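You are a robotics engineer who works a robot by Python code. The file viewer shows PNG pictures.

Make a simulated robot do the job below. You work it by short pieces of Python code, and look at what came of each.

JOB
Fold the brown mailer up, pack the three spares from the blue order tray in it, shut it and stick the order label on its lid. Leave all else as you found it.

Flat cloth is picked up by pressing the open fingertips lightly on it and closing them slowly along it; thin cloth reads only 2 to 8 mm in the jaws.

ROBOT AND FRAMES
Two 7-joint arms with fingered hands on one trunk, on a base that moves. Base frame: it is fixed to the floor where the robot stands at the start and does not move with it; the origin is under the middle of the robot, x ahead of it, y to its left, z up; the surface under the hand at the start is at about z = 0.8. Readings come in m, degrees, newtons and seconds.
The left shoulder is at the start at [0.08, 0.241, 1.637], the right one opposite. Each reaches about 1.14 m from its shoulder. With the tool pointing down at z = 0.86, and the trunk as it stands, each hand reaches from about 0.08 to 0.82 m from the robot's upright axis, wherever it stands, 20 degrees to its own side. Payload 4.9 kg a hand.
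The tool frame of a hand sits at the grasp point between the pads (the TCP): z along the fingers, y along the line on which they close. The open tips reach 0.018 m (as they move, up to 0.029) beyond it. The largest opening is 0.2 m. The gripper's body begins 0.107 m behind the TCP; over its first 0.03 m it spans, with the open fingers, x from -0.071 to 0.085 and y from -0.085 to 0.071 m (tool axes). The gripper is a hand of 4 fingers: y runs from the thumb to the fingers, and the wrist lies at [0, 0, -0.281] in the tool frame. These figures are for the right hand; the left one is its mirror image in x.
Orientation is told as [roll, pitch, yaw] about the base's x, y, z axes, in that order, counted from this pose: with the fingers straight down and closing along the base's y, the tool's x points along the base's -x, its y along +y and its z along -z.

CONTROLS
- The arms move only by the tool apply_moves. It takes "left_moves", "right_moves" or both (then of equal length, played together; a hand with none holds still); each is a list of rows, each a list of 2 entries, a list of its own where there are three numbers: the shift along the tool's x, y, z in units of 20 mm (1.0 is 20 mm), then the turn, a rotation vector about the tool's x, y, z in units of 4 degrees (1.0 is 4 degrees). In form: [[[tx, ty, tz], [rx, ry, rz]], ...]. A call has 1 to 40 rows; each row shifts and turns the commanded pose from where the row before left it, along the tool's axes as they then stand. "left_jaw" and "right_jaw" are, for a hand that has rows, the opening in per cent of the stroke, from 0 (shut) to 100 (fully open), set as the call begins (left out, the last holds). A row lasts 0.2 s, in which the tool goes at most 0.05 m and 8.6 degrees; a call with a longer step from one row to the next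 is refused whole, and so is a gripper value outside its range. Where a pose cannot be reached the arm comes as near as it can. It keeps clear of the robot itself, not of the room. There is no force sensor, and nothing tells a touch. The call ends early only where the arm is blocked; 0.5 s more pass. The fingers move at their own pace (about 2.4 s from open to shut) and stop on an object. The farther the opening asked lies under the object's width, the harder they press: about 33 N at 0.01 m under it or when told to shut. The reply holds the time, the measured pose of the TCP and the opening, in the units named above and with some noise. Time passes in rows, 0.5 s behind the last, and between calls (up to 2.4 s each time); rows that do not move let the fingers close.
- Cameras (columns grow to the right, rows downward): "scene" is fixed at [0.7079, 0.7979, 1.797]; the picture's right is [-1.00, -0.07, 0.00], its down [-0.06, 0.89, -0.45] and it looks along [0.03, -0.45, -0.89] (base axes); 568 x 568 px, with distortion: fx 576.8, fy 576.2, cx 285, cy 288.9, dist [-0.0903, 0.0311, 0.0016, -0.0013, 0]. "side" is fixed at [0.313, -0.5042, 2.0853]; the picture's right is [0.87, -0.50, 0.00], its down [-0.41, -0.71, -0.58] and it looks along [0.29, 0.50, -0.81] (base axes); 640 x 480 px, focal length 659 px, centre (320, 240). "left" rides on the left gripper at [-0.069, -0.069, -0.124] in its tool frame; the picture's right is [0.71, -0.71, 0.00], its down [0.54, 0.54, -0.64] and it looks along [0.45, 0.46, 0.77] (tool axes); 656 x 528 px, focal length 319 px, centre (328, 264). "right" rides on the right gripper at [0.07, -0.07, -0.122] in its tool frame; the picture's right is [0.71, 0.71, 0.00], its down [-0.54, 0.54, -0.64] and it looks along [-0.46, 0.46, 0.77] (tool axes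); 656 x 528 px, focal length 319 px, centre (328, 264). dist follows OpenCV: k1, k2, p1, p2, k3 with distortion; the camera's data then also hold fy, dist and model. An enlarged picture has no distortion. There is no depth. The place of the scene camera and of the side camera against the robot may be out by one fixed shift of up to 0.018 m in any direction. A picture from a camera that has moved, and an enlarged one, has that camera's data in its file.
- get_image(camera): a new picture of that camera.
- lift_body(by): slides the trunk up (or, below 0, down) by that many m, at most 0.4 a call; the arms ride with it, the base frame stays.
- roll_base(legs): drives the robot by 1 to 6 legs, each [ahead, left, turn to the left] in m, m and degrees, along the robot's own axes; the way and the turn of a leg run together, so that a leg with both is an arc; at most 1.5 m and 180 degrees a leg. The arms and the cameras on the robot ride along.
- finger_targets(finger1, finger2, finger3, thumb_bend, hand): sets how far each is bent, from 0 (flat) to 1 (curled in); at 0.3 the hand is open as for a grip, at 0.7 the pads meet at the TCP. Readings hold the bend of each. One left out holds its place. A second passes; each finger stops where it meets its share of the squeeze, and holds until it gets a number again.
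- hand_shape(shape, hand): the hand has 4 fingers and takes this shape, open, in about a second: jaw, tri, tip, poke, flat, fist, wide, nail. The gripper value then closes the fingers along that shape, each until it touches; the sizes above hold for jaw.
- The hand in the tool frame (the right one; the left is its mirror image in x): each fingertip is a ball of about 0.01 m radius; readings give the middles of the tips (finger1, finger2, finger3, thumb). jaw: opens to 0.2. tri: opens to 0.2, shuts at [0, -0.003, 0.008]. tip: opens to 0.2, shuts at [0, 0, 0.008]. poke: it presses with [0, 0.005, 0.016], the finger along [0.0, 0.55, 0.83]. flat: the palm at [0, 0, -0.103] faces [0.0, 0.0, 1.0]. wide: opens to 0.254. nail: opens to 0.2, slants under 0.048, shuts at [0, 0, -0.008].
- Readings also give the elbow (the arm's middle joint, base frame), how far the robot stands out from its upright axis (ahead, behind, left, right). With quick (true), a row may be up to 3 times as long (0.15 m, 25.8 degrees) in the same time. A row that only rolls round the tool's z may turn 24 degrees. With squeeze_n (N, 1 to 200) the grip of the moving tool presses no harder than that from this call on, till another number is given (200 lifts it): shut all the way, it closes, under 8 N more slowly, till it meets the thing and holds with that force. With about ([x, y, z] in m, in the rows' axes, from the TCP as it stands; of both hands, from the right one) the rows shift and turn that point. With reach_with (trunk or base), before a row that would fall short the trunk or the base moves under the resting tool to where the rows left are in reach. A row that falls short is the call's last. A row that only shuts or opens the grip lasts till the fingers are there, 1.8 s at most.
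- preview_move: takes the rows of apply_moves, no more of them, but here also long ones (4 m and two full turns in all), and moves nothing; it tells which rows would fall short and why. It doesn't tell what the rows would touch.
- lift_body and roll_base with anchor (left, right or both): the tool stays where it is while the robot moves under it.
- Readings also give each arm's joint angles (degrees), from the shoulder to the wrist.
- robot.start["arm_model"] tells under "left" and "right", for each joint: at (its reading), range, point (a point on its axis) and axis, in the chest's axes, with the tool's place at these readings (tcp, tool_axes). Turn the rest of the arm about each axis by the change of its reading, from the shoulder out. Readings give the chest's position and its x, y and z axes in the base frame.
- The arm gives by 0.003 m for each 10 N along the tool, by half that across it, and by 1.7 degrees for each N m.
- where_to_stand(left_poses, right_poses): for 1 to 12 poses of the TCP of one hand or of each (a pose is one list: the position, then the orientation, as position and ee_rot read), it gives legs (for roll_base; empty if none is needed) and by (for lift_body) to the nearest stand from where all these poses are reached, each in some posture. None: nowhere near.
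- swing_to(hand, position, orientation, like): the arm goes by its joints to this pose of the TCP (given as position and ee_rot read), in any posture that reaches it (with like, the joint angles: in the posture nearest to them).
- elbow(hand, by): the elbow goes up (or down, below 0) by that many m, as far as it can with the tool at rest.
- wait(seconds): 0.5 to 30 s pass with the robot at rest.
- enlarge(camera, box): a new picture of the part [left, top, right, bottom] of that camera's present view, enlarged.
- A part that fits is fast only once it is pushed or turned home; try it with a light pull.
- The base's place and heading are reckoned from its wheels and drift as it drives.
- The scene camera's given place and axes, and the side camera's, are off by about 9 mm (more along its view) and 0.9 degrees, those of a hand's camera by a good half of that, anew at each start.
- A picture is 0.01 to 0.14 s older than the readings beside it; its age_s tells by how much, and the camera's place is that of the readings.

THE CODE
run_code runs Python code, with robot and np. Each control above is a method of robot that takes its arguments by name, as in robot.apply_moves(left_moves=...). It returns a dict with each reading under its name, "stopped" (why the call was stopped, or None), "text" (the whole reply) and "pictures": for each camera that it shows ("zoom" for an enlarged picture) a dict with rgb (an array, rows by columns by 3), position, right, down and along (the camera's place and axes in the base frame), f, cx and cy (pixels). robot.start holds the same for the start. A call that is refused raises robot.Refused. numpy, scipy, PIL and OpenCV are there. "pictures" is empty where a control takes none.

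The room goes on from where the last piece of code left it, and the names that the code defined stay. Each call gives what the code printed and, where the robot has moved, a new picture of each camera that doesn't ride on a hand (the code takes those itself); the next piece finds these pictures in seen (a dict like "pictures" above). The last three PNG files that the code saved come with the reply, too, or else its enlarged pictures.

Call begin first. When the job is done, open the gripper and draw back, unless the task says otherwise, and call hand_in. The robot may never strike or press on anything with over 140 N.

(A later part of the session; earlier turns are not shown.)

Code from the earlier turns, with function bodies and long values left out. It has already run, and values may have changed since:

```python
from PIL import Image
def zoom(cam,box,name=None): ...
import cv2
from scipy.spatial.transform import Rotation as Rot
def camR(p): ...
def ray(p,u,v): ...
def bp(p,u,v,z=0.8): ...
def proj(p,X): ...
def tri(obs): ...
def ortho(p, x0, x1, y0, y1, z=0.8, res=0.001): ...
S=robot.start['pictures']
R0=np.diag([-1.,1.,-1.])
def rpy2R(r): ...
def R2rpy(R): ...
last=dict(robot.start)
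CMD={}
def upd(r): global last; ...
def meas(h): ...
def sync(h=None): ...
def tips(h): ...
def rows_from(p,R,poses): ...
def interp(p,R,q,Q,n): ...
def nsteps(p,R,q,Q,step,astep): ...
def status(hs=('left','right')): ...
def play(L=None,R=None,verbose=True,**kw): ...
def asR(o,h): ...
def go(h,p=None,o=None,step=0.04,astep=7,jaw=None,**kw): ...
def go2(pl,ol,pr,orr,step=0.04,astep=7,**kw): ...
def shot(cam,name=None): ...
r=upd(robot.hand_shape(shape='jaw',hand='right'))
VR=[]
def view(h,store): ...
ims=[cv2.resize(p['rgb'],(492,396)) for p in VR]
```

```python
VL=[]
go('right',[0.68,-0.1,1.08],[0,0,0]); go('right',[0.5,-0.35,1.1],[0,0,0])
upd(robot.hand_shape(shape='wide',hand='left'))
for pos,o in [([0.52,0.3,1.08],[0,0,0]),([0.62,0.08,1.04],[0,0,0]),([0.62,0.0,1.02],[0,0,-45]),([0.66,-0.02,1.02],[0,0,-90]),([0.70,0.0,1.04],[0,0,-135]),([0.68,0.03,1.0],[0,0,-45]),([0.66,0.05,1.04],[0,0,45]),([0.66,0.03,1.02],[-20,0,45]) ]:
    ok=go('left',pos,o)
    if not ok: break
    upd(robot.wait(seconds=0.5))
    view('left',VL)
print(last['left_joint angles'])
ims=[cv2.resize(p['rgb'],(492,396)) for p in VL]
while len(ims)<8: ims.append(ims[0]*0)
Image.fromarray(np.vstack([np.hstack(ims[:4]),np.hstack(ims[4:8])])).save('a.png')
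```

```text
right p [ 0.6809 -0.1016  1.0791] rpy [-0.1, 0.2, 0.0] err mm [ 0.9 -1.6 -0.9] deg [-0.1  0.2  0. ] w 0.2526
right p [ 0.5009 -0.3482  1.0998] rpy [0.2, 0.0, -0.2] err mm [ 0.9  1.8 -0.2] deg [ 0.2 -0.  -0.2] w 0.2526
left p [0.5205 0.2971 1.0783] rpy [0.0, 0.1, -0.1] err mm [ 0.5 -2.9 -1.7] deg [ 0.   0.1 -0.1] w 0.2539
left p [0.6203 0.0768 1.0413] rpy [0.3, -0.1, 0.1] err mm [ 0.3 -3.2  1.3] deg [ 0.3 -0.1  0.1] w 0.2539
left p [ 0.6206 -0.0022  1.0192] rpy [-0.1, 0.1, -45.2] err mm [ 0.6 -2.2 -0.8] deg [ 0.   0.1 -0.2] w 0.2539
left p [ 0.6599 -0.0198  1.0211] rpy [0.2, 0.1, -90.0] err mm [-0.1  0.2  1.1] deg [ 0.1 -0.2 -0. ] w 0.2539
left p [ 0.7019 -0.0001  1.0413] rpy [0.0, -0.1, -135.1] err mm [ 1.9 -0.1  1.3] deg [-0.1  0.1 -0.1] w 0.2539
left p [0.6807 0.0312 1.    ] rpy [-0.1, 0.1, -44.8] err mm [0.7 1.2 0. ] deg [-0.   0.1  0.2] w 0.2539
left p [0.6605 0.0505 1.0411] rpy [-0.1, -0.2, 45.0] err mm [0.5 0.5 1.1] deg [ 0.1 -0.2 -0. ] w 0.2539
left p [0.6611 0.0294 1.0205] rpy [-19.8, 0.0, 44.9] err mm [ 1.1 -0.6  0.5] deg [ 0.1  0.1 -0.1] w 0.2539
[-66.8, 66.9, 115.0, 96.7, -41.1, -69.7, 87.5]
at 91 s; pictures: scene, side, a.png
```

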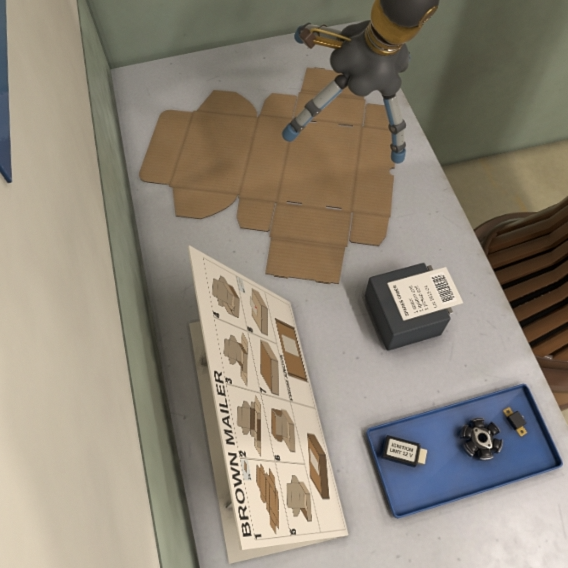

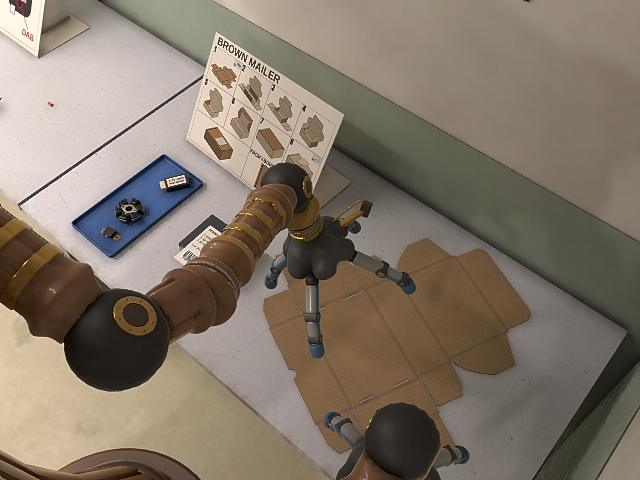

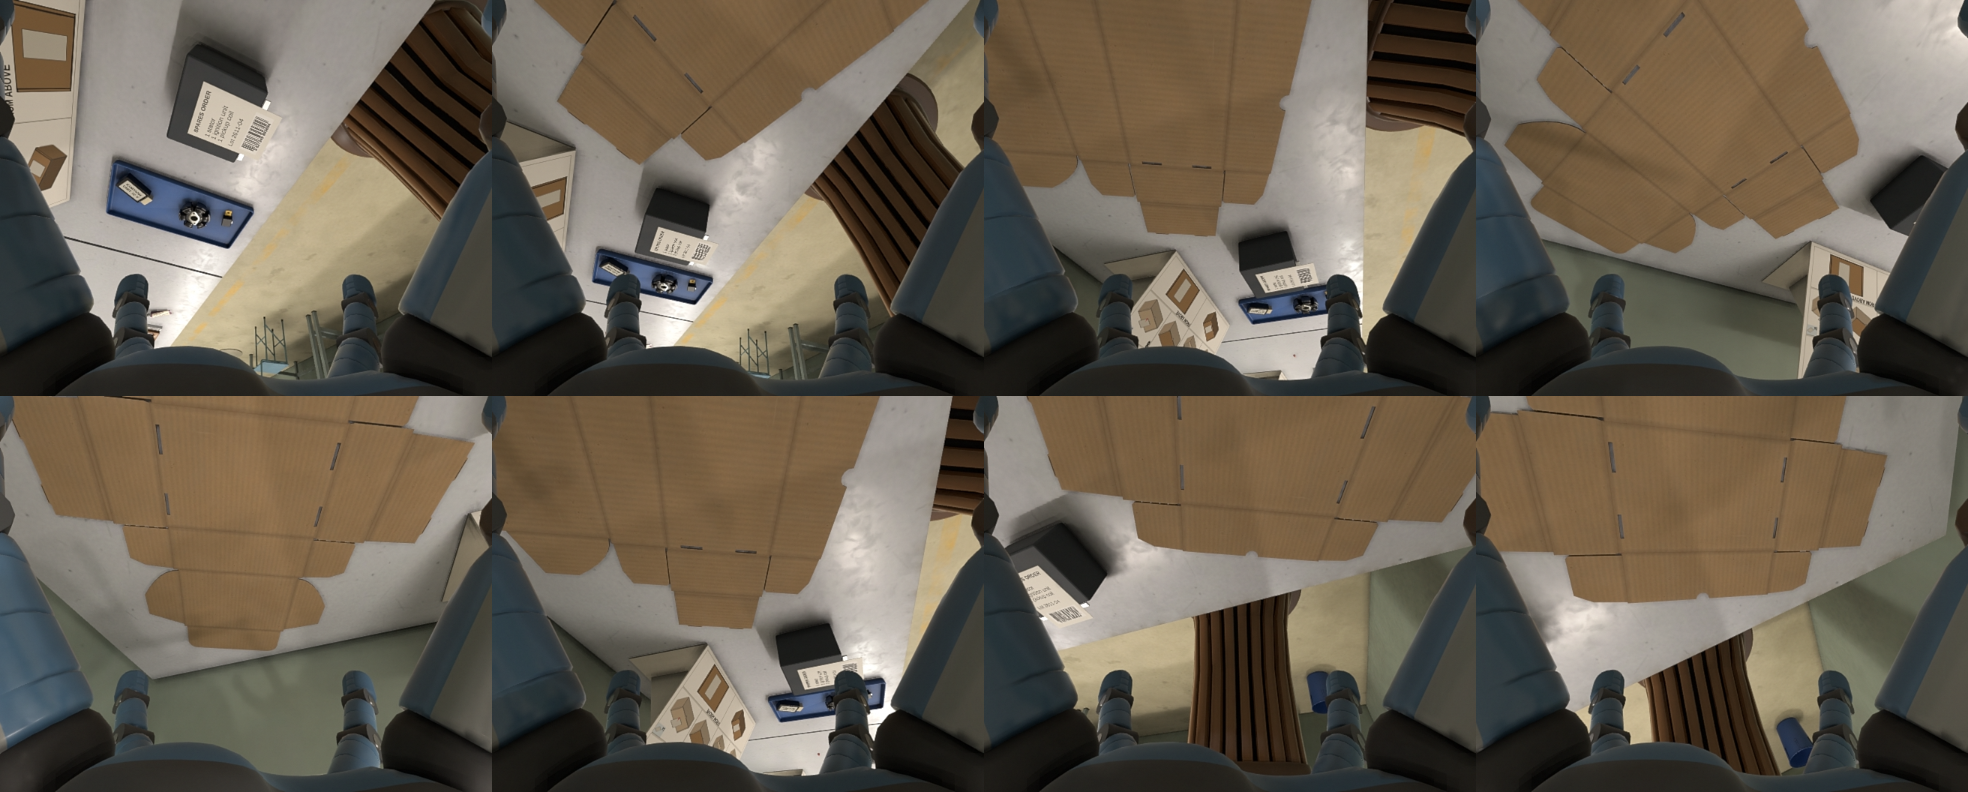

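```python
from scipy.optimize import least_squares
from scipy.spatial import cKDTree
from scipy import ndimage as ndi
def bpn(p,uv,z):
    uv=np.asarray(uv,float)
    if 'dist' in p:
        K=np.array([[p['f'],0,p['cx']],[0,p.get('fy',p['f']),p['cy']],[0,0,1]])
        xy=cv2.undistortPoints(uv[:,None,:],K,np.array(p['dist'],float))[:,0]
    else: xy=(uv-[p['cx'],p['cy']])/p['f']
    d=np.c_[xy,np.ones(len(xy))]@camR(p); o=np.array(p['position'])
    return o+d*((z-o[2])/d[:,2])[:,None]
def corr(p,x):
    q=dict(p); C=camR(p); 
    U,_,Vt=np.linalg.svd(C); C=U@Vt
    q['position']=np.array(p['position'])+C.T@x[:3]
    C2=Rot.from_rotvec(x[3:6]).as_matrix().T@C
    q['right'],q['down'],q['along']=C2; return q
def edges(p):
    im=cv2.GaussianBlur(p['rgb'].astype(np.float32),(0,0),0.8)
    br=(im[...,0]-im[...,2])/(im.sum(2)+1e-3); lum=im.mean(2)
    m=((br>0.11)&(lum>50)).astype(np.uint8)
    H,W=m.shape
    uu,vv=np.meshgrid(np.arange(W),np.arange(H))
    X=bpn(p,np.c_[uu.ravel(),vv.ravel()],0.8).reshape(H,W,3)
    reg=(X[...,0]>0.495)&(X[...,0]<1.1)&(X[...,1]>-0.36)&(X[...,1]<0.3)&~((X[...,0]>0.83)&(X[...,1]>0.185))
    m=cv2.morphologyEx(m*reg.astype(np.uint8),cv2.MORPH_CLOSE,np.ones((3,3)))
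    n,lab,st,_=cv2.connectedComponentsWithStats(m); k=1+np.argmax(st[1:,4]); m=(lab==k).astype(np.uint8)
    c=max(cv2.findContours(m,cv2.RETR_EXTERNAL,cv2.CHAIN_APPROX_NONE)[0],key=len)[:,0].astype(float)
    cs=ndi.gaussian_filter1d(c,2,axis=0,mode='wrap'); t=np.gradient(cs,axis=0); t/=np.linalg.norm(t,axis=1)[:,None]+1e-9
    nr=np.c_[-t[:,1],t[:,0]]
    samp=lambda A,P: ndi.map_coordinates(A,[P[:,1],P[:,0]],order=1,mode='nearest')
    if samp(m.astype(float),cs+3*nr).mean()>0.5: nr=-nr
    ok=(cs[:,0]>5)&(cs[:,0]<W-6)&(cs[:,1]>5)&(cs[:,1]<H-6)&(np.abs(samp(br,cs+4*nr))<0.05)&(samp(lum,cs+4*nr)>85)
    return (cs+0.5*nr)[ok]
go('left',[0.62,0.1,1.08],[0,0,0]); 
upd(robot.swing_to(hand='left',position=[0.45,0.40,1.12],orientation=[0,0,0],like=[24.6,4.4,5.2,100,-0.4,-110,60.1])); sync('left')
print(last['left_joint angles'])
go('right',[0.35,-0.38,1.15],[0,0,0])
sc0=zoom('scene',[130,50,410,300]); sd0=zoom('side',[250,220,560,480])
allv=[('right',p) for p in VR]+[('left',p) for p in VL[1:]]+[('scene',sc0),('side',sd0)]
E=[edges(p) for _,p in allv]
print([len(e) for e in E])
idx={'right':0,'left':6,'scene':12,'side':18}
x=np.zeros(25); x[24]=0.803
def world(x): return [bpn(corr(p,x[idx[c]:idx[c]+6]),e,x[24])[:,:2] for (c,p),e in zip(allv,E)]
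for it,thr in enumerate([0.03,0.02,0.012,0.008,0.005,0.004,0.003,0.003]):
    Wd=world(x); M=[]
    for j in [1,2,3,6,len(allv)-2]:
        T=cKDTree(Wd[j]); 
        tg=np.gradient(ndi.gaussian_filter1d(Wd[j],2,axis=0),axis=0); tg/=np.linalg.norm(tg,axis=1)[:,None]+1e-12; nr=np.c_[-tg[:,1],tg[:,0]]
        for i in range(len(allv)):
            if i==j: continue
            ii=np.arange(0,len(Wd[i]),5); d,k=T.query(Wd[i][ii]); ok=d<thr
            M.append((i,j,ii[ok],k[ok],nr[k[ok]]))
    def res(x):
        Wd=world(x)
        r=[((Wd[i][a]-Wd[j][b])*n).sum(1)/0.001 for i,j,a,b,n in M]
        sig=np.r_[[.004]*3,[.008]*3,[.004]*3,[.008]*3,[.015]*3,[.015]*3,[.015]*3,[.015]*3]
        return np.concatenate(r+[x[:24]/sig*3])
    s=least_squares(res,x,loss='soft_l1',x_scale=0.01); x=s.x
    print(it,np.sqrt(np.mean(s.fun**2)),x[24])
print(x[:24].reshape(4,6))
CAL={c:x[i:i+6].copy() for c,i in idx.items()}
Wd=world(x)
im=np.full((1400,1400,3),255,np.uint8)
for k,w in enumerate(Wd):
    col=[(255,0,0)]*8+[(0,160,0)]*7+[(0,0,255),(0,0,0)]
    for X,Y in w: cv2.circle(im,(int((0.32-Y)*2000),int((1.15-X)*2000)),1,col[k],-1)
Image.fromarray(im).save('a.png')
```

```text
left p [0.6198 0.102  1.0806] rpy [0.1, 0.0, -0.3] err mm [-0.2  2.   0.6] deg [ 0.1 -0.  -0.3] w 0.2539
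[-50.3, 49.4, 105.5, 126.3, -48.4, -102.8, 13.0]
right p [ 0.3482 -0.3771  1.1471] rpy [0.2, 0.0, -0.2] err mm [-1.8  2.9 -2.9] deg [ 0.2 -0.  -0.2] w 0.2526
[1013, 1251, 1479, 1172, 1174, 804, 1533, 950, 645, 678, 1112, 1135, 773, 756, 880, 1758, 1538]
0 4.483169351550453 0.7986002316507801
1 1.6896733933688088 0.7978634719558789
2 1.3753568130144416 0.7977497698118202
3 1.1947626919734975 0.7976732253276182
4 1.1039929716797234 0.7975647504349455
5 1.0689549782117789 0.7975488017179729
6 1.001282033661362 0.7975331936203066
7 0.9966789053413938 0.7975296804669879
[[ 0.0064  0.0064  0.0105  0.0002  0.0018 -0.0008]
 [-0.0019 -0.0068  0.003  -0.0121  0.0067 -0.0052]
 [ 0.0064  0.0188  0.0064 -0.0002 -0.0158 -0.002 ]
 [-0.0117  0.0051 -0.0013 -0.0018  0.0071 -0.0054]]
at 97 s; pictures: scene, side, a.png
```

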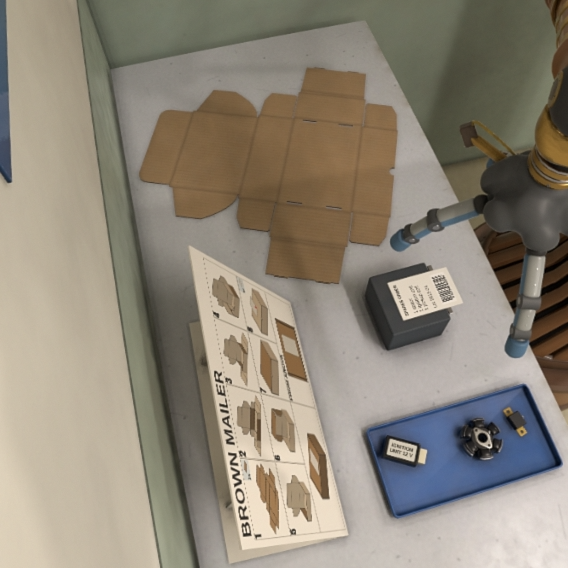

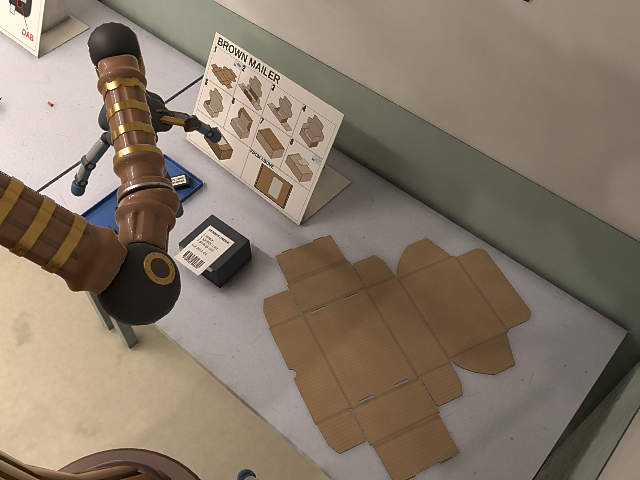

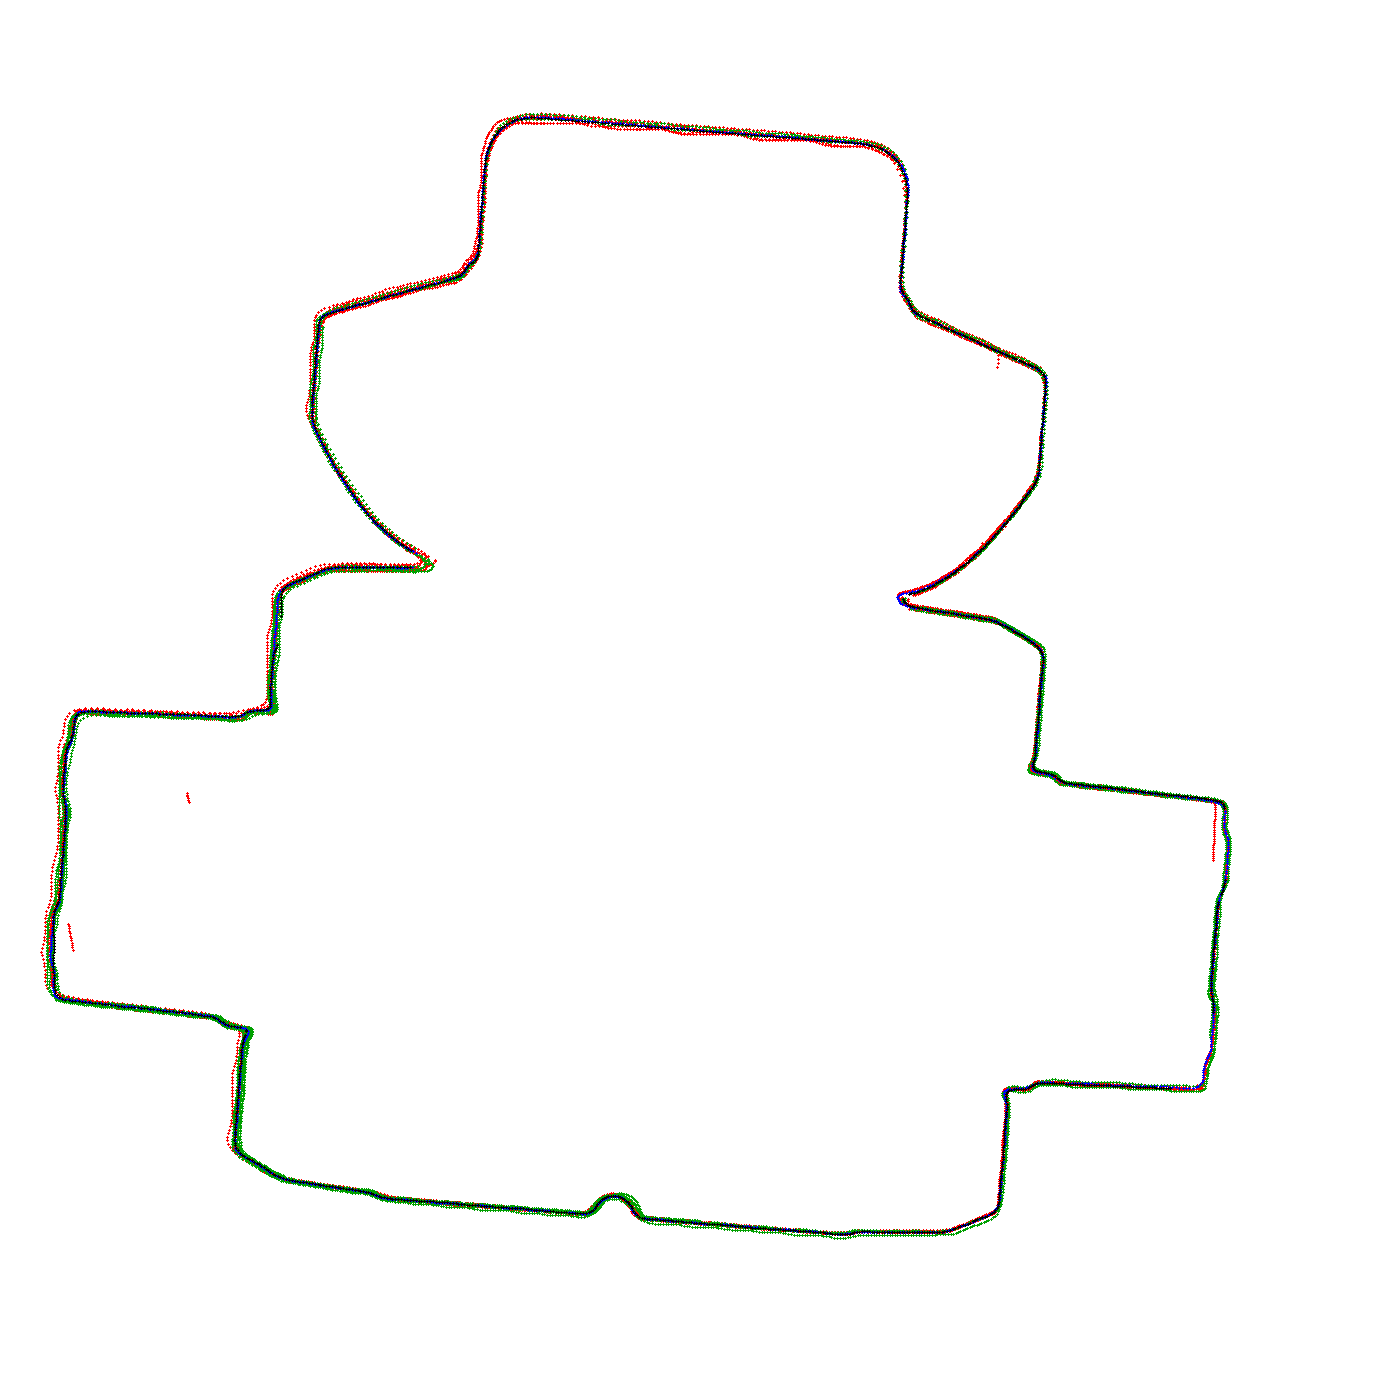

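```python
AM=robot.start['arm_model']
def fk(h,q):
    m=AM[h]; T=np.eye(4); pts=[];axs=[]
    for i in range(7):
        a=np.array(m['axis'][i]); a=a/np.linalg.norm(a); c=np.array(m['point'][i])
        pts.append(T[:3,:3]@c+T[:3,3]); axs.append(T[:3,:3]@a)
        Rm=Rot.from_rotvec(a*np.radians(q[i]-m['at'][i])).as_matrix()
        A=np.eye(4);A[:3,:3]=Rm;A[:3,3]=c-Rm@c; T=T@A
    C=np.array(last['chest axes']).T; c0=np.array(last['chest position'])
    return c0+C@(T[:3,:3]@m['tcp']+T[:3,3]),C@T[:3,:3]@np.array(m['tool_axes']).T,np.array(pts)@C.T+c0
for h in ['left','right']:
    p,R,P=fk(h,last[h+'_joint angles']); print(p,meas(h)[0],R2rpy(R),P[3],last[h+'_elbow'])
sd=corr(S['side'],CAL['side'])
pos=np.array([0.78,-0.12,1.12])
d=pos-sd['position']; d/=np.linalg.norm(d)
zt=np.array([0.9,0.0,0.]); zt-=d*(zt@d); zt/=np.linalg.norm(zt)
Rt=np.c_[d,np.cross(zt,d),zt]; print(R2rpy(Rt),zt)
upd(robot.hand_shape(shape='nail',hand='right'))
P=interp(*CMD['right'],pos,Rt,3)
print(robot.preview_move(right_moves=rows_from(*CMD['right'],P))['text'])
```

```text
[0.446  0.4003 1.1216] [0.4503 0.3998 1.1195] [ 0.1482 -0.1536 -0.0883] [0.3228 0.0088 1.3363] [0.3256, 0.0123, 1.337]
[ 0.3438 -0.3767  1.1469] [ 0.3482 -0.3771  1.1471] [ 0.1328 -0.2503 -0.1981] [ 0.0343 -0.6537  1.4537] [0.0338, -0.6495, 1.4576]
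[ 136.592   -57.5114 -141.4143] [ 0.9076 -0.155   0.3902]
every row is in reach
right fingertips at the last pose, as now bent (base frame): [[0.83, -0.07, 0.993], [0.787, -0.018, 1.163], [0.707, -0.167, 1.237], [0.787, -0.223, 1.081]]
at 98 s; pictures: scene, side
```

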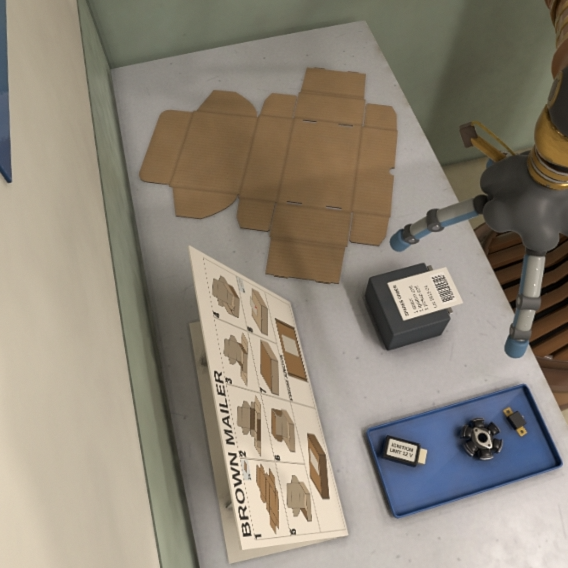

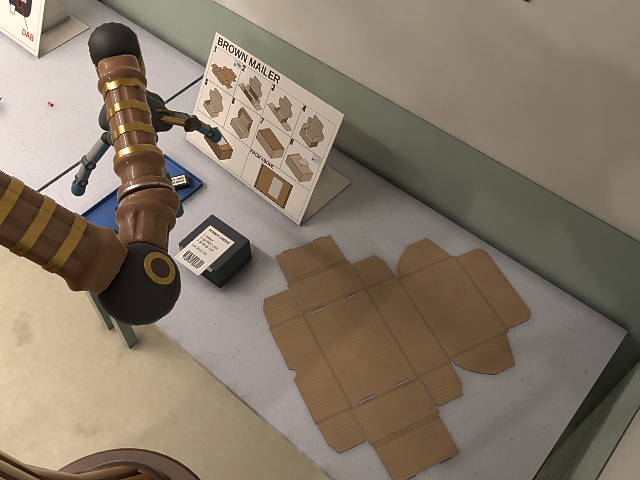

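```python
sc=corr(S['scene'],CAL['scene']); sd=corr(S['side'],CAL['side'])
for n,(u,v),z in [('tab far right',(110,68),.795),('tab near right',(365,20),.795),('tab near left',(568,432),.795),('tab far left',(199,567),.795),('wall floor a',(441,167),0),('wall floor b',(567,143),0),('card bl',(347,535),.8),('card br',(296,303),.8)]:
    print(n,bp(sc,u,v,z))
for n,(u,v),z in [('tab far right',(627,332),.795),('tab right',(535,479),.795),('tab near',(335,479),.795),('tab near2',(20,207),.795),('card base',(349,181),.8)]:
    print(n,bp(sd,u,v,z))
print('card top l',tri([(sc,243,548),(sd,216,32)]),'top r',tri([(sc,189,246),(sd,344,114)]))
Image.fromarray(VL[7]['rgb']).save('a.png')
p=corr(VL[7],CAL['left'])
print(bp(p,535,230,0),bp(p,537,330,0))
```

```text
tab far right [ 1.2317 -0.2677  0.795 ]
tab near right [ 0.6081 -0.4838  0.795 ]
tab near left [0.2409 0.5533 0.795 ]
tab far left [0.8489 0.8098 0.795 ]
wall floor a [ 0.2278 -0.6709  0.    ]
wall floor b [-0.2996 -0.8419  0.    ]
card bl [0.6197 0.7443 0.8   ]
card br [0.7299 0.3423 0.8   ]
tab far right [ 1.2276 -0.2641  0.795 ]
tab right [ 0.8441 -0.4058  0.795 ]
tab near [ 0.5126 -0.2154  0.795 ]
tab near2 [0.1727 0.735  0.795 ]
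card base [0.9214 0.4021 0.8   ]
card top l (array([0.761 , 0.7855, 1.0604]), [np.float64(0.0002357321783776966), np.float64(0.0002357321783777114)]) top r (array([0.885 , 0.3866, 1.0626]), [np.float64(0.00024814289059132256), np.float64(0.0002481428905912272)])
[ 0.1631 -1.2381  0.    ] [-0.4858 -1.4628  0.    ]
at 98 s; pictures: a.png
```

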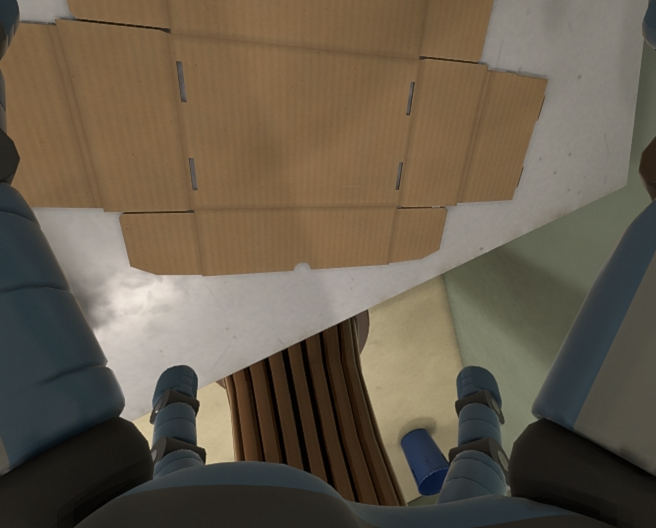

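```python
th=np.radians(19.3)
nW=np.array([-np.sin(th),np.cos(th),0]); pW=np.array([0.2278,-0.6709,0])   # right wall
nB=np.array([-np.cos(th),-np.sin(th),0]); pB=np.array([1.23,-0.266,0])      # back wall (table's far edge)
def clear(h):
    p,R=meas(h); w=p-0.281*R[:,2]; e=np.array(last[h+'_elbow'])
    print(h,'elbow',e,'wall clr elbow %.3f wrist %.3f'%((e-pW)@nW,(w-pW)@nW),'q',last[h+'_joint angles'])
clear('right')
for pos,o in [([0.36,-0.34,1.12],[0,0,0]),([0.39,-0.29,1.09],[0,-5,0]),([0.45,-0.24,1.06],[0,-10,0])]:
    go('right',pos,o); clear('right')
go('left',[0.47,0.45,1.05],[0,-10,0]); clear('left')
```

```text
right elbow [ 0.0384 -0.651   1.4563] wall clr elbow 0.081 wrist 0.236 q [101.0, 69.0, -120.0, 141.8, 53.8, -89.5, -43.4]
right p [ 0.3577 -0.3373  1.116 ] rpy [0.1, 0.1, -0.2] err mm [-2.3  2.7 -4. ] deg [ 0.1  0.1 -0.2] w 0.1997
right elbow [ 0.0814 -0.6471  1.4444] wall clr elbow 0.071 wrist 0.271 q [94.5, 67.4, -124.5, 139.7, 49.5, -87.4, -36.6]
right p [ 0.3886 -0.2877  1.0881] rpy [-0.1, -4.8, 0.0] err mm [-1.4  2.3 -1.9] deg [-0.1  0.2 -0. ] w 0.1997
right elbow [ 0.1197 -0.6202  1.403 ] wall clr elbow 0.084 wrist 0.317 q [89.1, 61.7, -127.1, 137.6, 40.3, -87.1, -31.4]
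right p [ 0.4487 -0.24    1.0607] rpy [0.1, -9.5, -0.3] err mm [-1.3  0.   0.7] deg [ 0.1  0.5 -0.3] w 0.1997
right elbow [ 0.1678 -0.5861  1.36  ] wall clr elbow 0.100 wrist 0.349 q [81.2, 55.0, -124.6, 130.8, 33.9, -86.4, -29.4]
left p [0.4718 0.4501 1.0478] rpy [-0.1, -9.8, -0.2] err mm [ 1.8  0.1 -2.2] deg [-0.1  0.2 -0.2] w 0.2539
left elbow [0.3438 0.0486 1.332 ] wall clr elbow 0.641 wrist 0.994 q [-43.3, 48.9, 113.4, 119.2, -34.1, -92.3, 7.0]
at 102 s; pictures: scene, side
```

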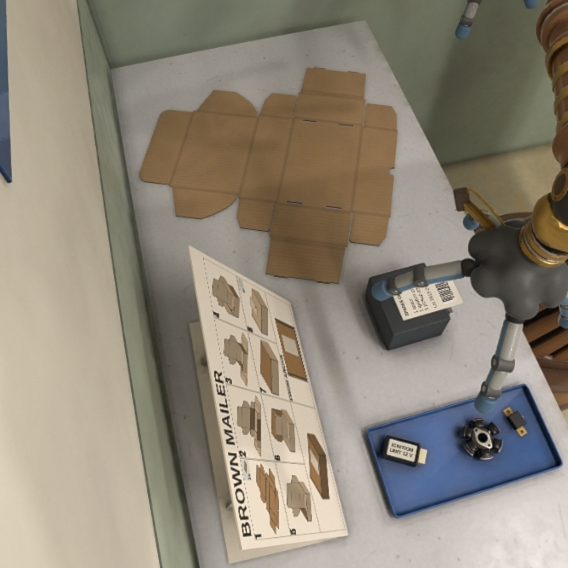

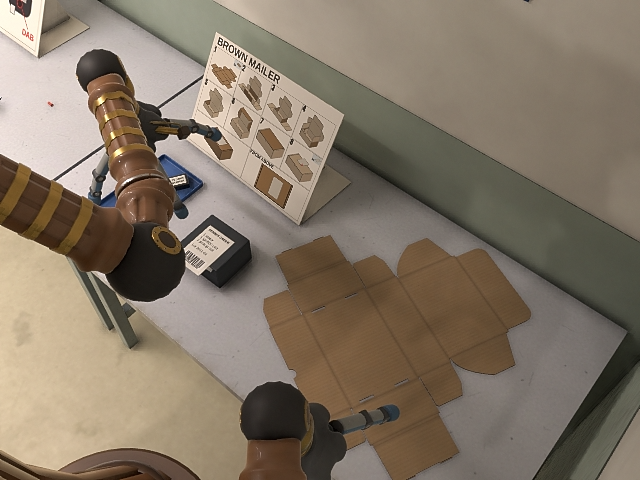

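```python
go('right',[0.55,-0.18,1.05],[0,-15,0]); clear('right')
r=upd(robot.elbow(hand='right',by=-0.15)); print(r['stopped']); clear('right')
r=upd(robot.elbow(hand='left',by=-0.2)); print(r['stopped']); clear('left')
status()
```

```text
right p [ 0.5487 -0.181   1.0492] rpy [0.0, -14.6, -0.2] err mm [-1.3 -1.  -0.8] deg [ 0.   0.4 -0.2] w 0.1997
right elbow [ 0.2391 -0.5261  1.3272] wall clr elbow 0.133 wrist 0.380 q [66.9, 48.7, -113.9, 119.6, 30.6, -86.2, -29.5]
None
right elbow [ 0.0974 -0.3096  1.1941] wall clr elbow 0.384 wrist 0.380 q [105.3, 10.3, -120.7, 119.4, 4.8, -99.4, -71.5]
None
left elbow [0.1435 0.1766 1.1972] wall clr elbow 0.828 wrist 0.997 q [-72.3, 12.8, 113.0, 119.2, -5.3, -106.6, 46.3]
left p [0.4711 0.4527 1.0463] rpy [-0.1, -10.0, 0.0] err mm [ 1.1  2.7 -3.7] deg [-0.1  0.  -0. ] w 0.2539
right p [ 0.548  -0.1782  1.0504] rpy [0.1, -15.0, -0.1] err mm [-2.   1.8  0.4] deg [ 0.1 -0.  -0.1] w 0.1997
at 108 s; pictures: scene, side
```

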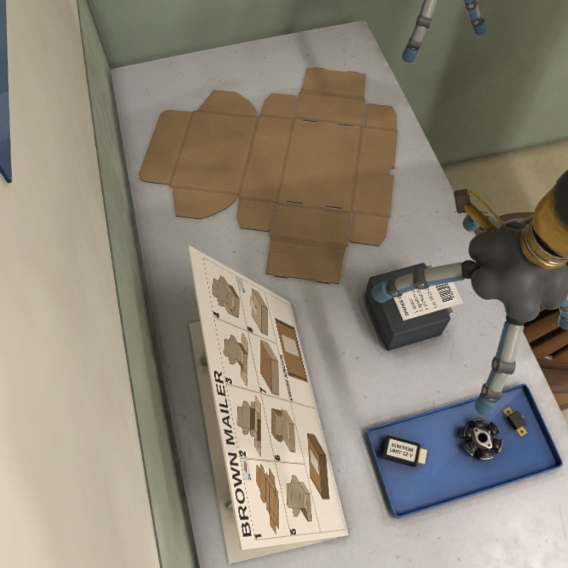

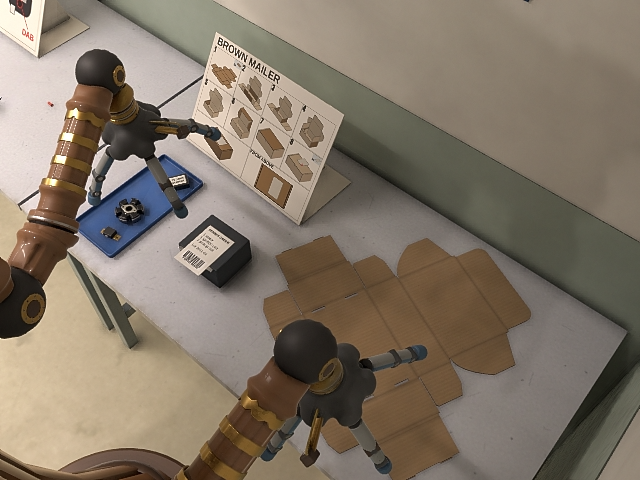

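```python
from scipy.optimize import least_squares
def ik(h,p,R,q0,w=0.002):
    lo=np.array(AM[h]['range'])[:,0]+1; hi=np.array(AM[h]['range'])[:,1]-1; q0=np.clip(np.array(q0,float),lo+.01,hi-.01)
    def f(q):
        a,A,_=fk(h,q); return np.r_[(a-p)*100,Rot.from_matrix(A@R.T).as_rotvec()*30,(q-q0)*w]
    s=least_squares(f,q0,bounds=(lo,hi)); return s.x,np.linalg.norm(s.fun[:6])
def swing(h,p,o,q0):
    R=asR(o,h); q,e=ik(h,np.array(p,float),R,q0); print('ik',np.round(q),round(e,3))
    r=upd(robot.swing_to(hand=h,position=list(map(float,p)),orientation=list(map(float,R2rpy(R))),like=list(map(float,q)))); CMD[h]=(np.array(p,float),R)
    if r['stopped']: print(r['stopped']); sync(h)
    status([h]); clear(h)
swing('right',[0.64,-0.16,1.05],[0,-15,0],[5,15,-10,95,0,-95,-70])
swing('left',[0.49,0.47,1.05],[0,-10,0],[24,5,5,110,0,-105,60])
```

```text
ik [  3.   8. -14. 105.  -1. -98. -79.] 0.0
right p [ 0.6387 -0.1598  1.0499] rpy [0.1, -15.0, -0.2] err mm [-1.3  0.2 -0.1] deg [ 0.1 -0.  -0.2] w 0.1997
right elbow [ 0.1749 -0.237   1.1951] wall clr elbow 0.427 wrist 0.370 q [2.9, 7.0, -13.4, 106.5, -1.0, -98.3, -79.5]
ik [  26.   -0.    7.  116.    6. -107.   60.] 0.0
left p [0.4901 0.4707 1.0501] rpy [-0.1, -9.9, 0.1] err mm [0.1 0.7 0.1] deg [-0.1  0.1  0.1] w 0.2539
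left elbow [0.1052 0.2649 1.1901] wall clr elbow 0.924 wrist 1.007 q [-5.4, -1.1, 37.4, 116.4, 6.3, -106.8, 60.4]
at 122 s; pictures: scene, side
```

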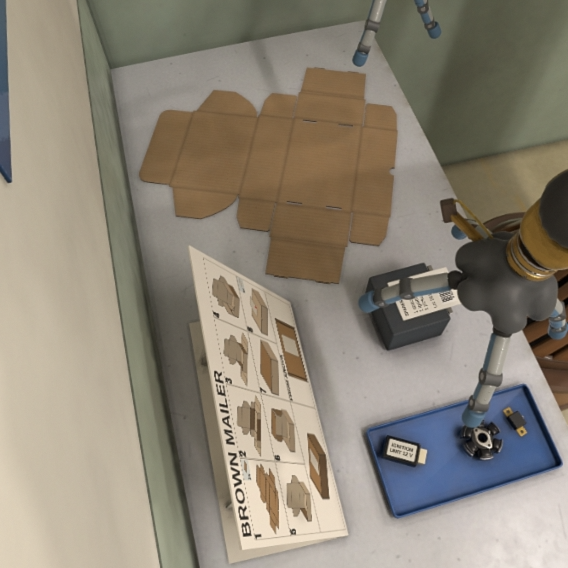

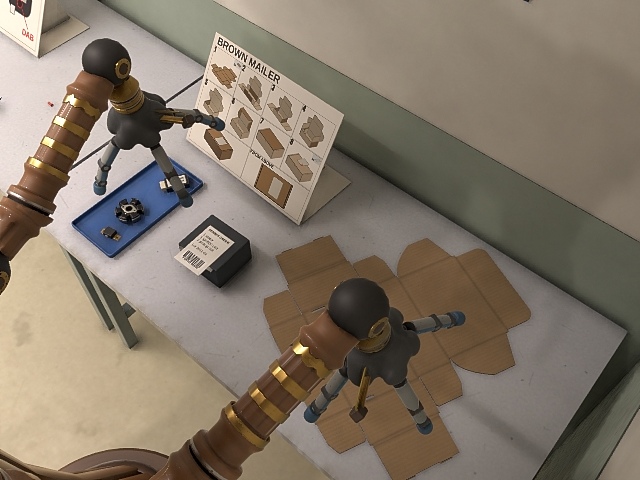

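```python
pos=np.array([0.80,-0.08,1.25])
d=pos-sd['position']; d/=np.linalg.norm(d)
zt=np.array([0.9,0.0,0.]); zt-=d*(zt@d); zt/=np.linalg.norm(zt)
Rt=np.c_[d,np.cross(zt,d),zt]
go('right',pos,Rt); clear('right')
def handview(h,cam='side',y0=-0.15,y1=0.15,z0=-0.2,z1=0.05,res=0.0004,grid=True):
    p,R=meas(h)
    base=corr(S[cam],CAL[cam])
    cs=proj(base,np.array([p+R@[0,y,z] for y in (y0,y1) for z in (z0,z1)]))
    box=[int(cs[:,0].min()),int(cs[:,1].min()),int(cs[:,0].max())+1,int(cs[:,1].max())+1]
    H,W=base['rgb'].shape[:2]; box=[max(0,box[0]),max(0,box[1]),min(W,box[2]),min(H,box[3])]
    z=corr(zoom(cam,box),CAL[cam])
    ys=np.arange(y0,y1,res); zs=np.arange(z0,z1,res); Z,Y=np.meshgrid(zs,ys,indexing='ij')
    X=p+np.c_[0*Y.ravel(),Y.ravel(),Z.ravel()]@R.T
    uv=proj(z,X).reshape(*Y.shape,2).astype(np.float32)
    im=cv2.remap(z['rgb'],uv[...,0],uv[...,1],cv2.INTER_CUBIC)
    if grid:
        for y in np.arange(-0.2,0.2,0.02):
            for zz in np.arange(-0.4,0.1,0.02): cv2.circle(im,(int(round((y-y0)/res)),int(round((zz-z0)/res))),2 if (abs(y)<1e-6 or abs(zz)<1e-6) else 1,(255,255,0),-1)
    for t in last[h+'_fingertips']:
        cv2.circle(im,(int((t[1]-y0)/res),int((t[2]-z0)/res)),int(0.01/res),(255,0,0),1)
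    return im
ims=[]
for j in [100,50,24,10]:
    go('right',jaw=j); upd(robot.wait(seconds=1.5)); print(j,last['right_fingertips'],last['right_bend'])
    ims.append(handview('right'))
Image.fromarray(np.vstack([np.hstack(ims[:2]),np.hstack(ims[2:])])).save('a.png')
Image.fromarray(handview('right',y0=-0.05,y1=0.05,z0=-0.06,z1=0.03,res=0.00012)).save('b.png')
shot('right','c.png');
```

```text
right p [ 0.7997 -0.0793  1.2484] rpy [132.9, -52.4, -139.4] err mm [-0.3  0.7 -1.6] deg [-0.3  0.4  0.4] w 0.1997
right elbow [ 0.1895 -0.218   1.2043] wall clr elbow 0.440 wrist 0.506 q [-1.3, 9.6, -28.4, 77.9, -122.3, -50.0, 58.2]
right p [ 0.7993 -0.0795  1.2486] rpy [132.9, -52.4, -139.4] err mm [-0.7  0.5 -1.4] deg [-0.3  0.4  0.4] w 0.1997
100 [[0.1468, -0.0005, -0.0127], [-0.0002, 0.1097, 0.0084], [-0.146, -0.0005, -0.013], [-0.0005, -0.1094, 0.0078]] [0.0, 0.3, 0.0, 0.3]
right p [ 0.8009 -0.0801  1.2492] rpy [132.7, -52.3, -139.4] err mm [ 0.9 -0.1 -0.8] deg [-0.2  0.4  0.2] w 0.1002
50 [[0.1468, -0.0005, -0.0127], [-0.0005, 0.0595, 0.008], [-0.146, -0.0005, -0.013], [0.0006, -0.0593, 0.0077]] [0.0, 0.5, 0.0, 0.5]
right p [ 0.8008 -0.08    1.2492] rpy [132.8, -52.3, -139.5] err mm [ 0.8  0.  -0.8] deg [-0.2  0.4  0.2] w 0.0487
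24 [[0.1468, -0.0005, -0.0127], [-0.0002, 0.0336, -0.008], [-0.1463, -0.0005, -0.0126], [-0.0001, -0.0342, -0.0083]] [0.0, 0.65, 0.0, 0.55]
right p [ 0.8008 -0.08    1.2492] rpy [132.8, -52.3, -139.4] err mm [ 0.8  0.  -0.8] deg [-0.2  0.4  0.3] w 0.0198
10 [[0.1463, -0.0004, -0.0127], [0.0007, 0.0191, -0.0084], [-0.1464, 0.0005, -0.0138], [-0.0005, -0.0199, -0.0082]] [0.0, 0.72, 0.0, 0.61]
at 138 s; pictures: scene, side, a.png, b.png, c.png
```

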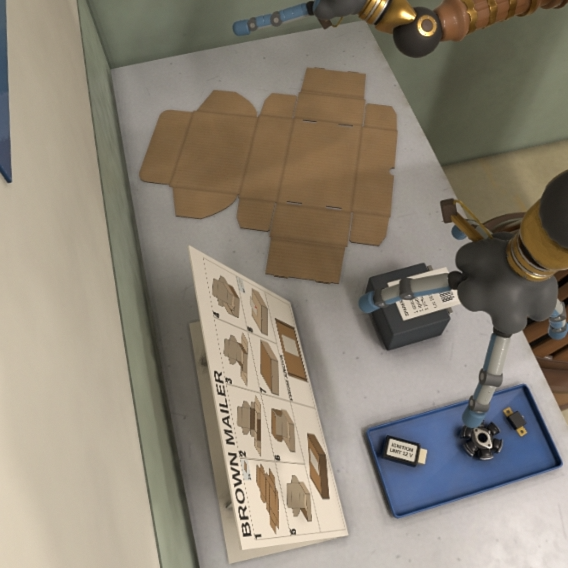

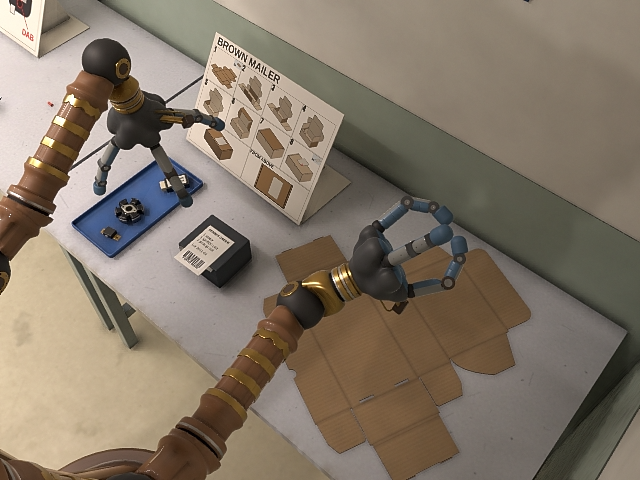

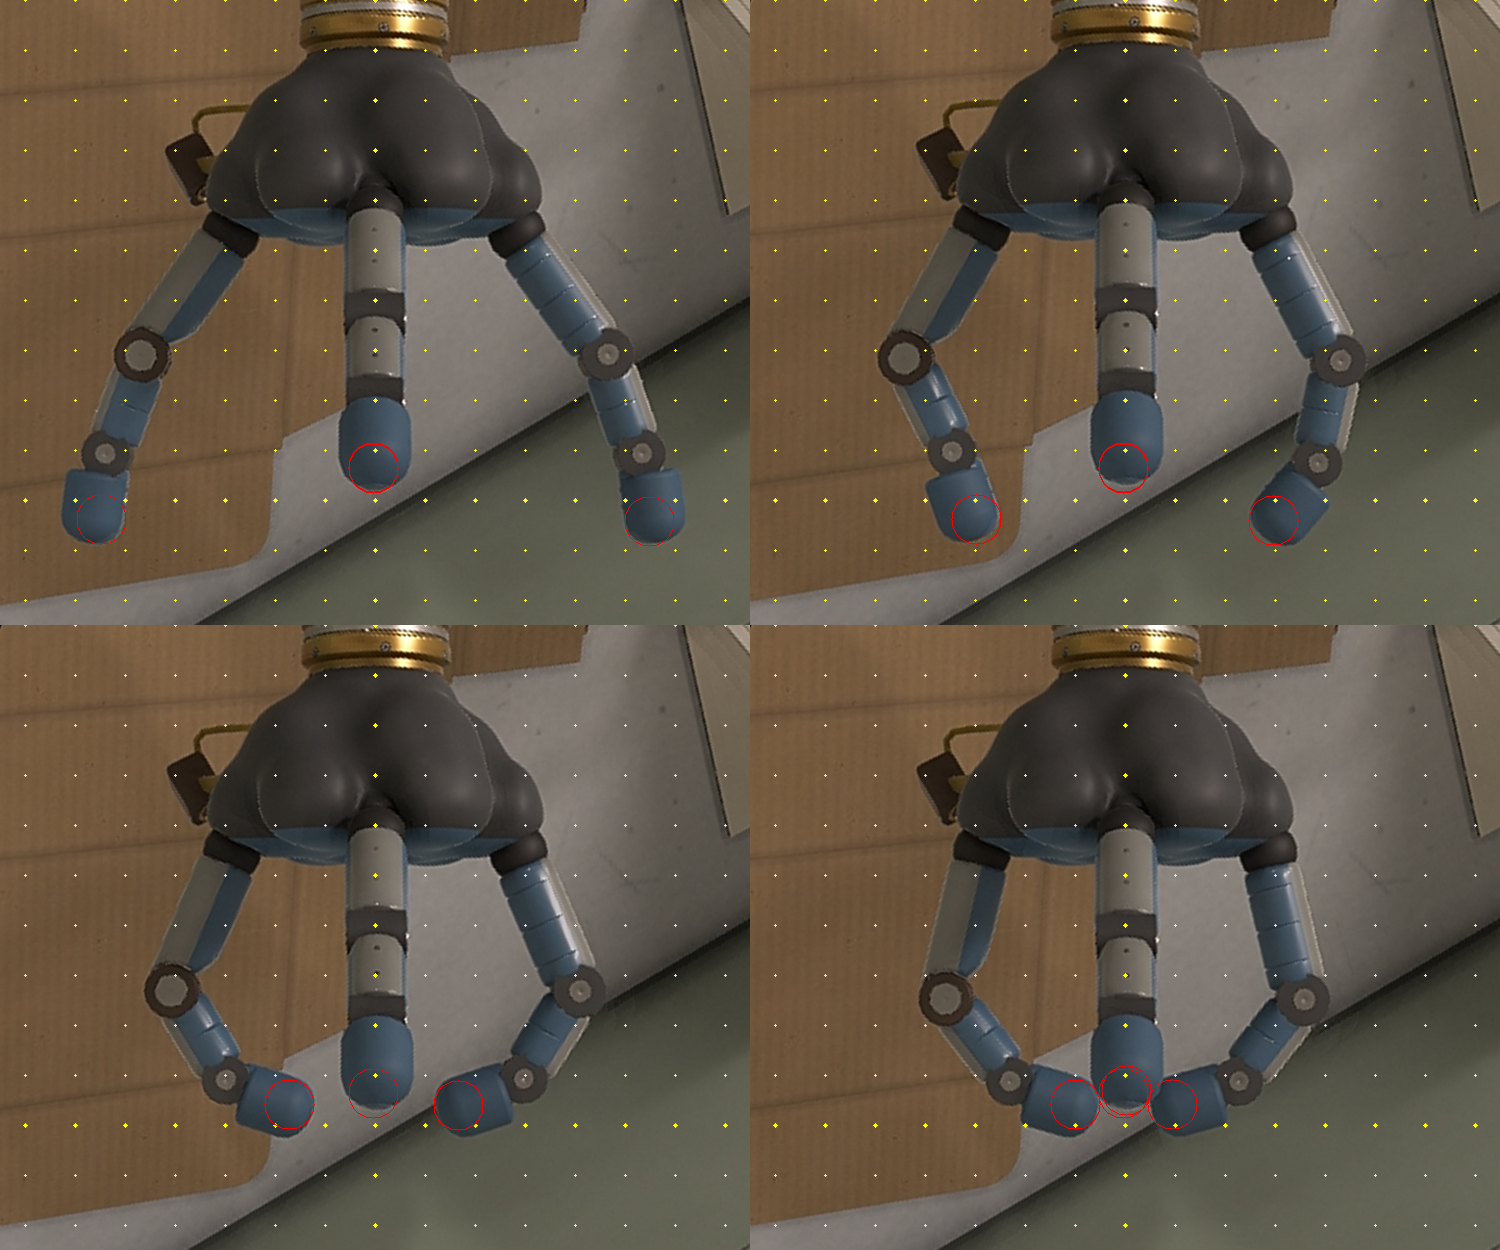

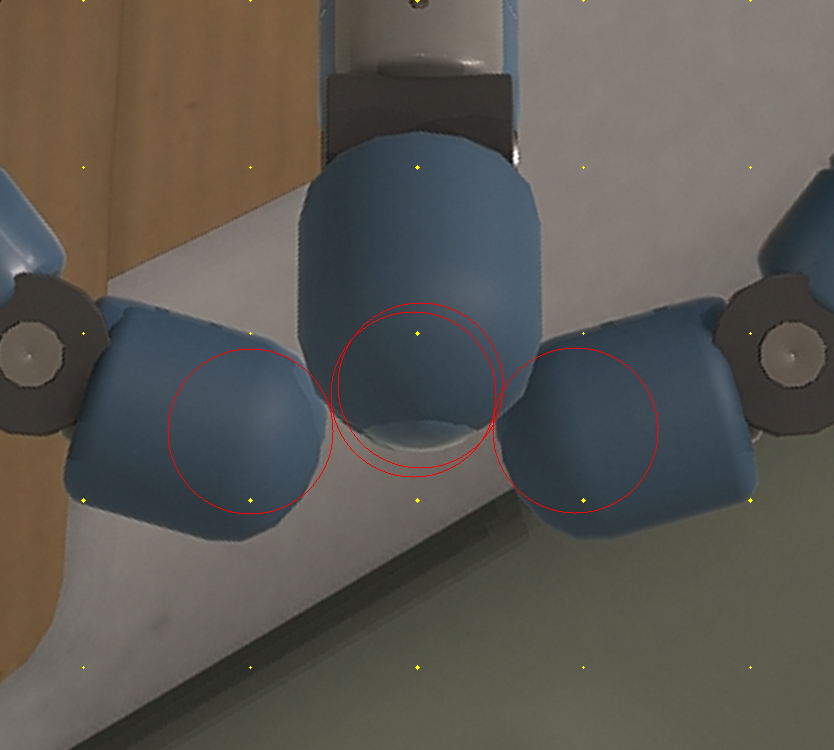

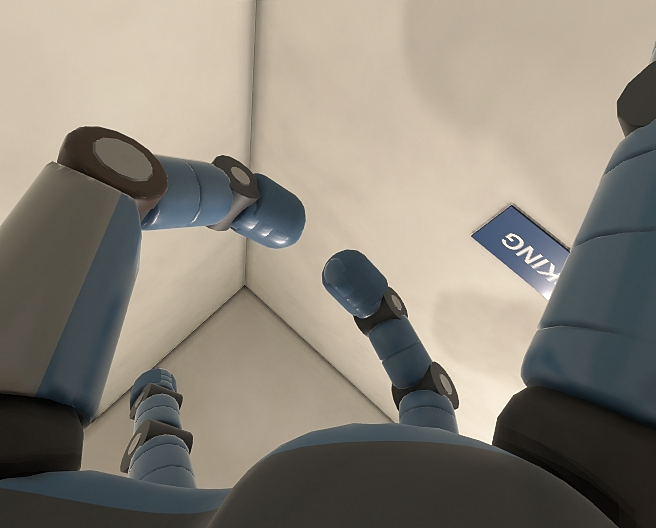

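```python
upd(robot.hand_shape(shape='tip',hand='right'))
ims=[]
for f2,tb in [(0.0,0.0),(0.4,0.4),(0.6,0.6),(0.69,0.69),(0.8,0.5),(0.9,0.2),(1.0,0.2),(0.2,0.8),(0.2,0.9),(0.2,1.0)]:
    upd(robot.finger_targets(finger1=0,finger3=0,finger2=f2,thumb_bend=tb,hand='right')); upd(robot.wait(seconds=1.5)); print(f2,tb,last['right_fingertips'],last['right_bend'])
    ims.append(handview('right',z0=-0.14,z1=0.04,res=0.0005))
for s in ['poke','flat']:
    upd(robot.hand_shape(shape=s,hand='right')); upd(robot.wait(seconds=1.5)); print(s,last['right_fingertips'],last['right_bend'])
    ims.append(handview('right',z0=-0.14,z1=0.04,res=0.0005))
Image.fromarray(np.vstack([np.hstack(ims[i:i+3]) for i in (0,3,6,9)])).save('a.png')
Image.fromarray(handview('right',z0=-0.45,z1=0.04,res=0.0006)).save('b.png')
```

```text
0.0 0.0 [[0.1398, 0.0002, -0.0106], [0.0004, 0.1399, -0.0102], [-0.139, -0.0001, -0.01], [0.0002, -0.142, -0.0132]] [0.01, 0.0, 0.07, 0.0]
0.4 0.4 [[0.1398, 0.0002, -0.0106], [-0.0006, 0.0859, 0.0078], [-0.139, -0.0001, -0.01], [-0.0001, -0.0847, 0.008]] [0.01, 0.4, 0.07, 0.39]
0.6 0.6 [[0.1398, 0.0002, -0.0106], [-0.0002, 0.035, 0.0076], [-0.139, -0.0001, -0.01], [0.0006, -0.0351, 0.0084]] [0.01, 0.6, 0.07, 0.6]
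0.69 0.69 [[0.1398, 0.0002, -0.0106], [-0.0009, 0.0115, 0.0081], [-0.139, -0.0001, -0.01], [-0.0002, -0.0117, 0.0078]] [0.01, 0.69, 0.07, 0.69]
0.8 0.5 [[0.1398, 0.0002, -0.0106], [-0.0001, -0.0097, -0.0115], [-0.139, -0.0001, -0.01], [-0.0007, -0.0481, -0.0011]] [0.01, 0.8, 0.07, 0.4]
0.9 0.2 [[0.1398, 0.0002, -0.0106], [-0.0006, -0.0215, -0.0323], [-0.139, -0.0001, -0.01], [0.0001, -0.1255, 0.0002]] [0.01, 0.9, 0.07, 0.2]
1.0 0.2 [[0.1398, 0.0002, -0.0106], [0.0001, -0.0265, -0.0569], [-0.139, -0.0001, -0.01], [0.0001, -0.1255, 0.0002]] [0.01, 1.0, 0.08, 0.0]
0.2 0.8 [[0.1398, 0.0002, -0.0106], [0.0013, 0.0842, 0.0141], [-0.139, -0.0001, -0.01], [0.0001, 0.0107, -0.0073]] [0.01, 0.39, 0.08, 0.81]
0.2 0.9 [[0.1398, 0.0002, -0.0106], [-0.0002, 0.1252, 0.0003], [-0.139, -0.0001, -0.01], [-0.0006, 0.0252, -0.0274]] [0.01, 0.2, 0.08, 0.9]
0.2 1.0 [[0.1398, 0.0002, -0.0106], [-0.0002, 0.1252, 0.0003], [-0.139, -0.0001, -0.01], [-0.0002, 0.0343, -0.0502]] [0.01, 0.2, 0.08, 1.0]
poke [[0.0339, 0.0002, -0.038], [-0.0005, 0.0349, -0.0383], [-0.0341, -0.0001, -0.0382], [-0.0004, 0.0003, 0.0084]] [0.75, 0.75, 0.75, 0.8]
flat [[0.0316, 0.0054, 0.0191], [-0.0009, 0.0357, 0.0199], [-0.0325, 0.0037, 0.0184], [-0.0004, 0.028, -0.0103]] [0.57, 0.56, 0.57, 0.74]
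at 171 s; pictures: scene, side, a.png, b.png
```

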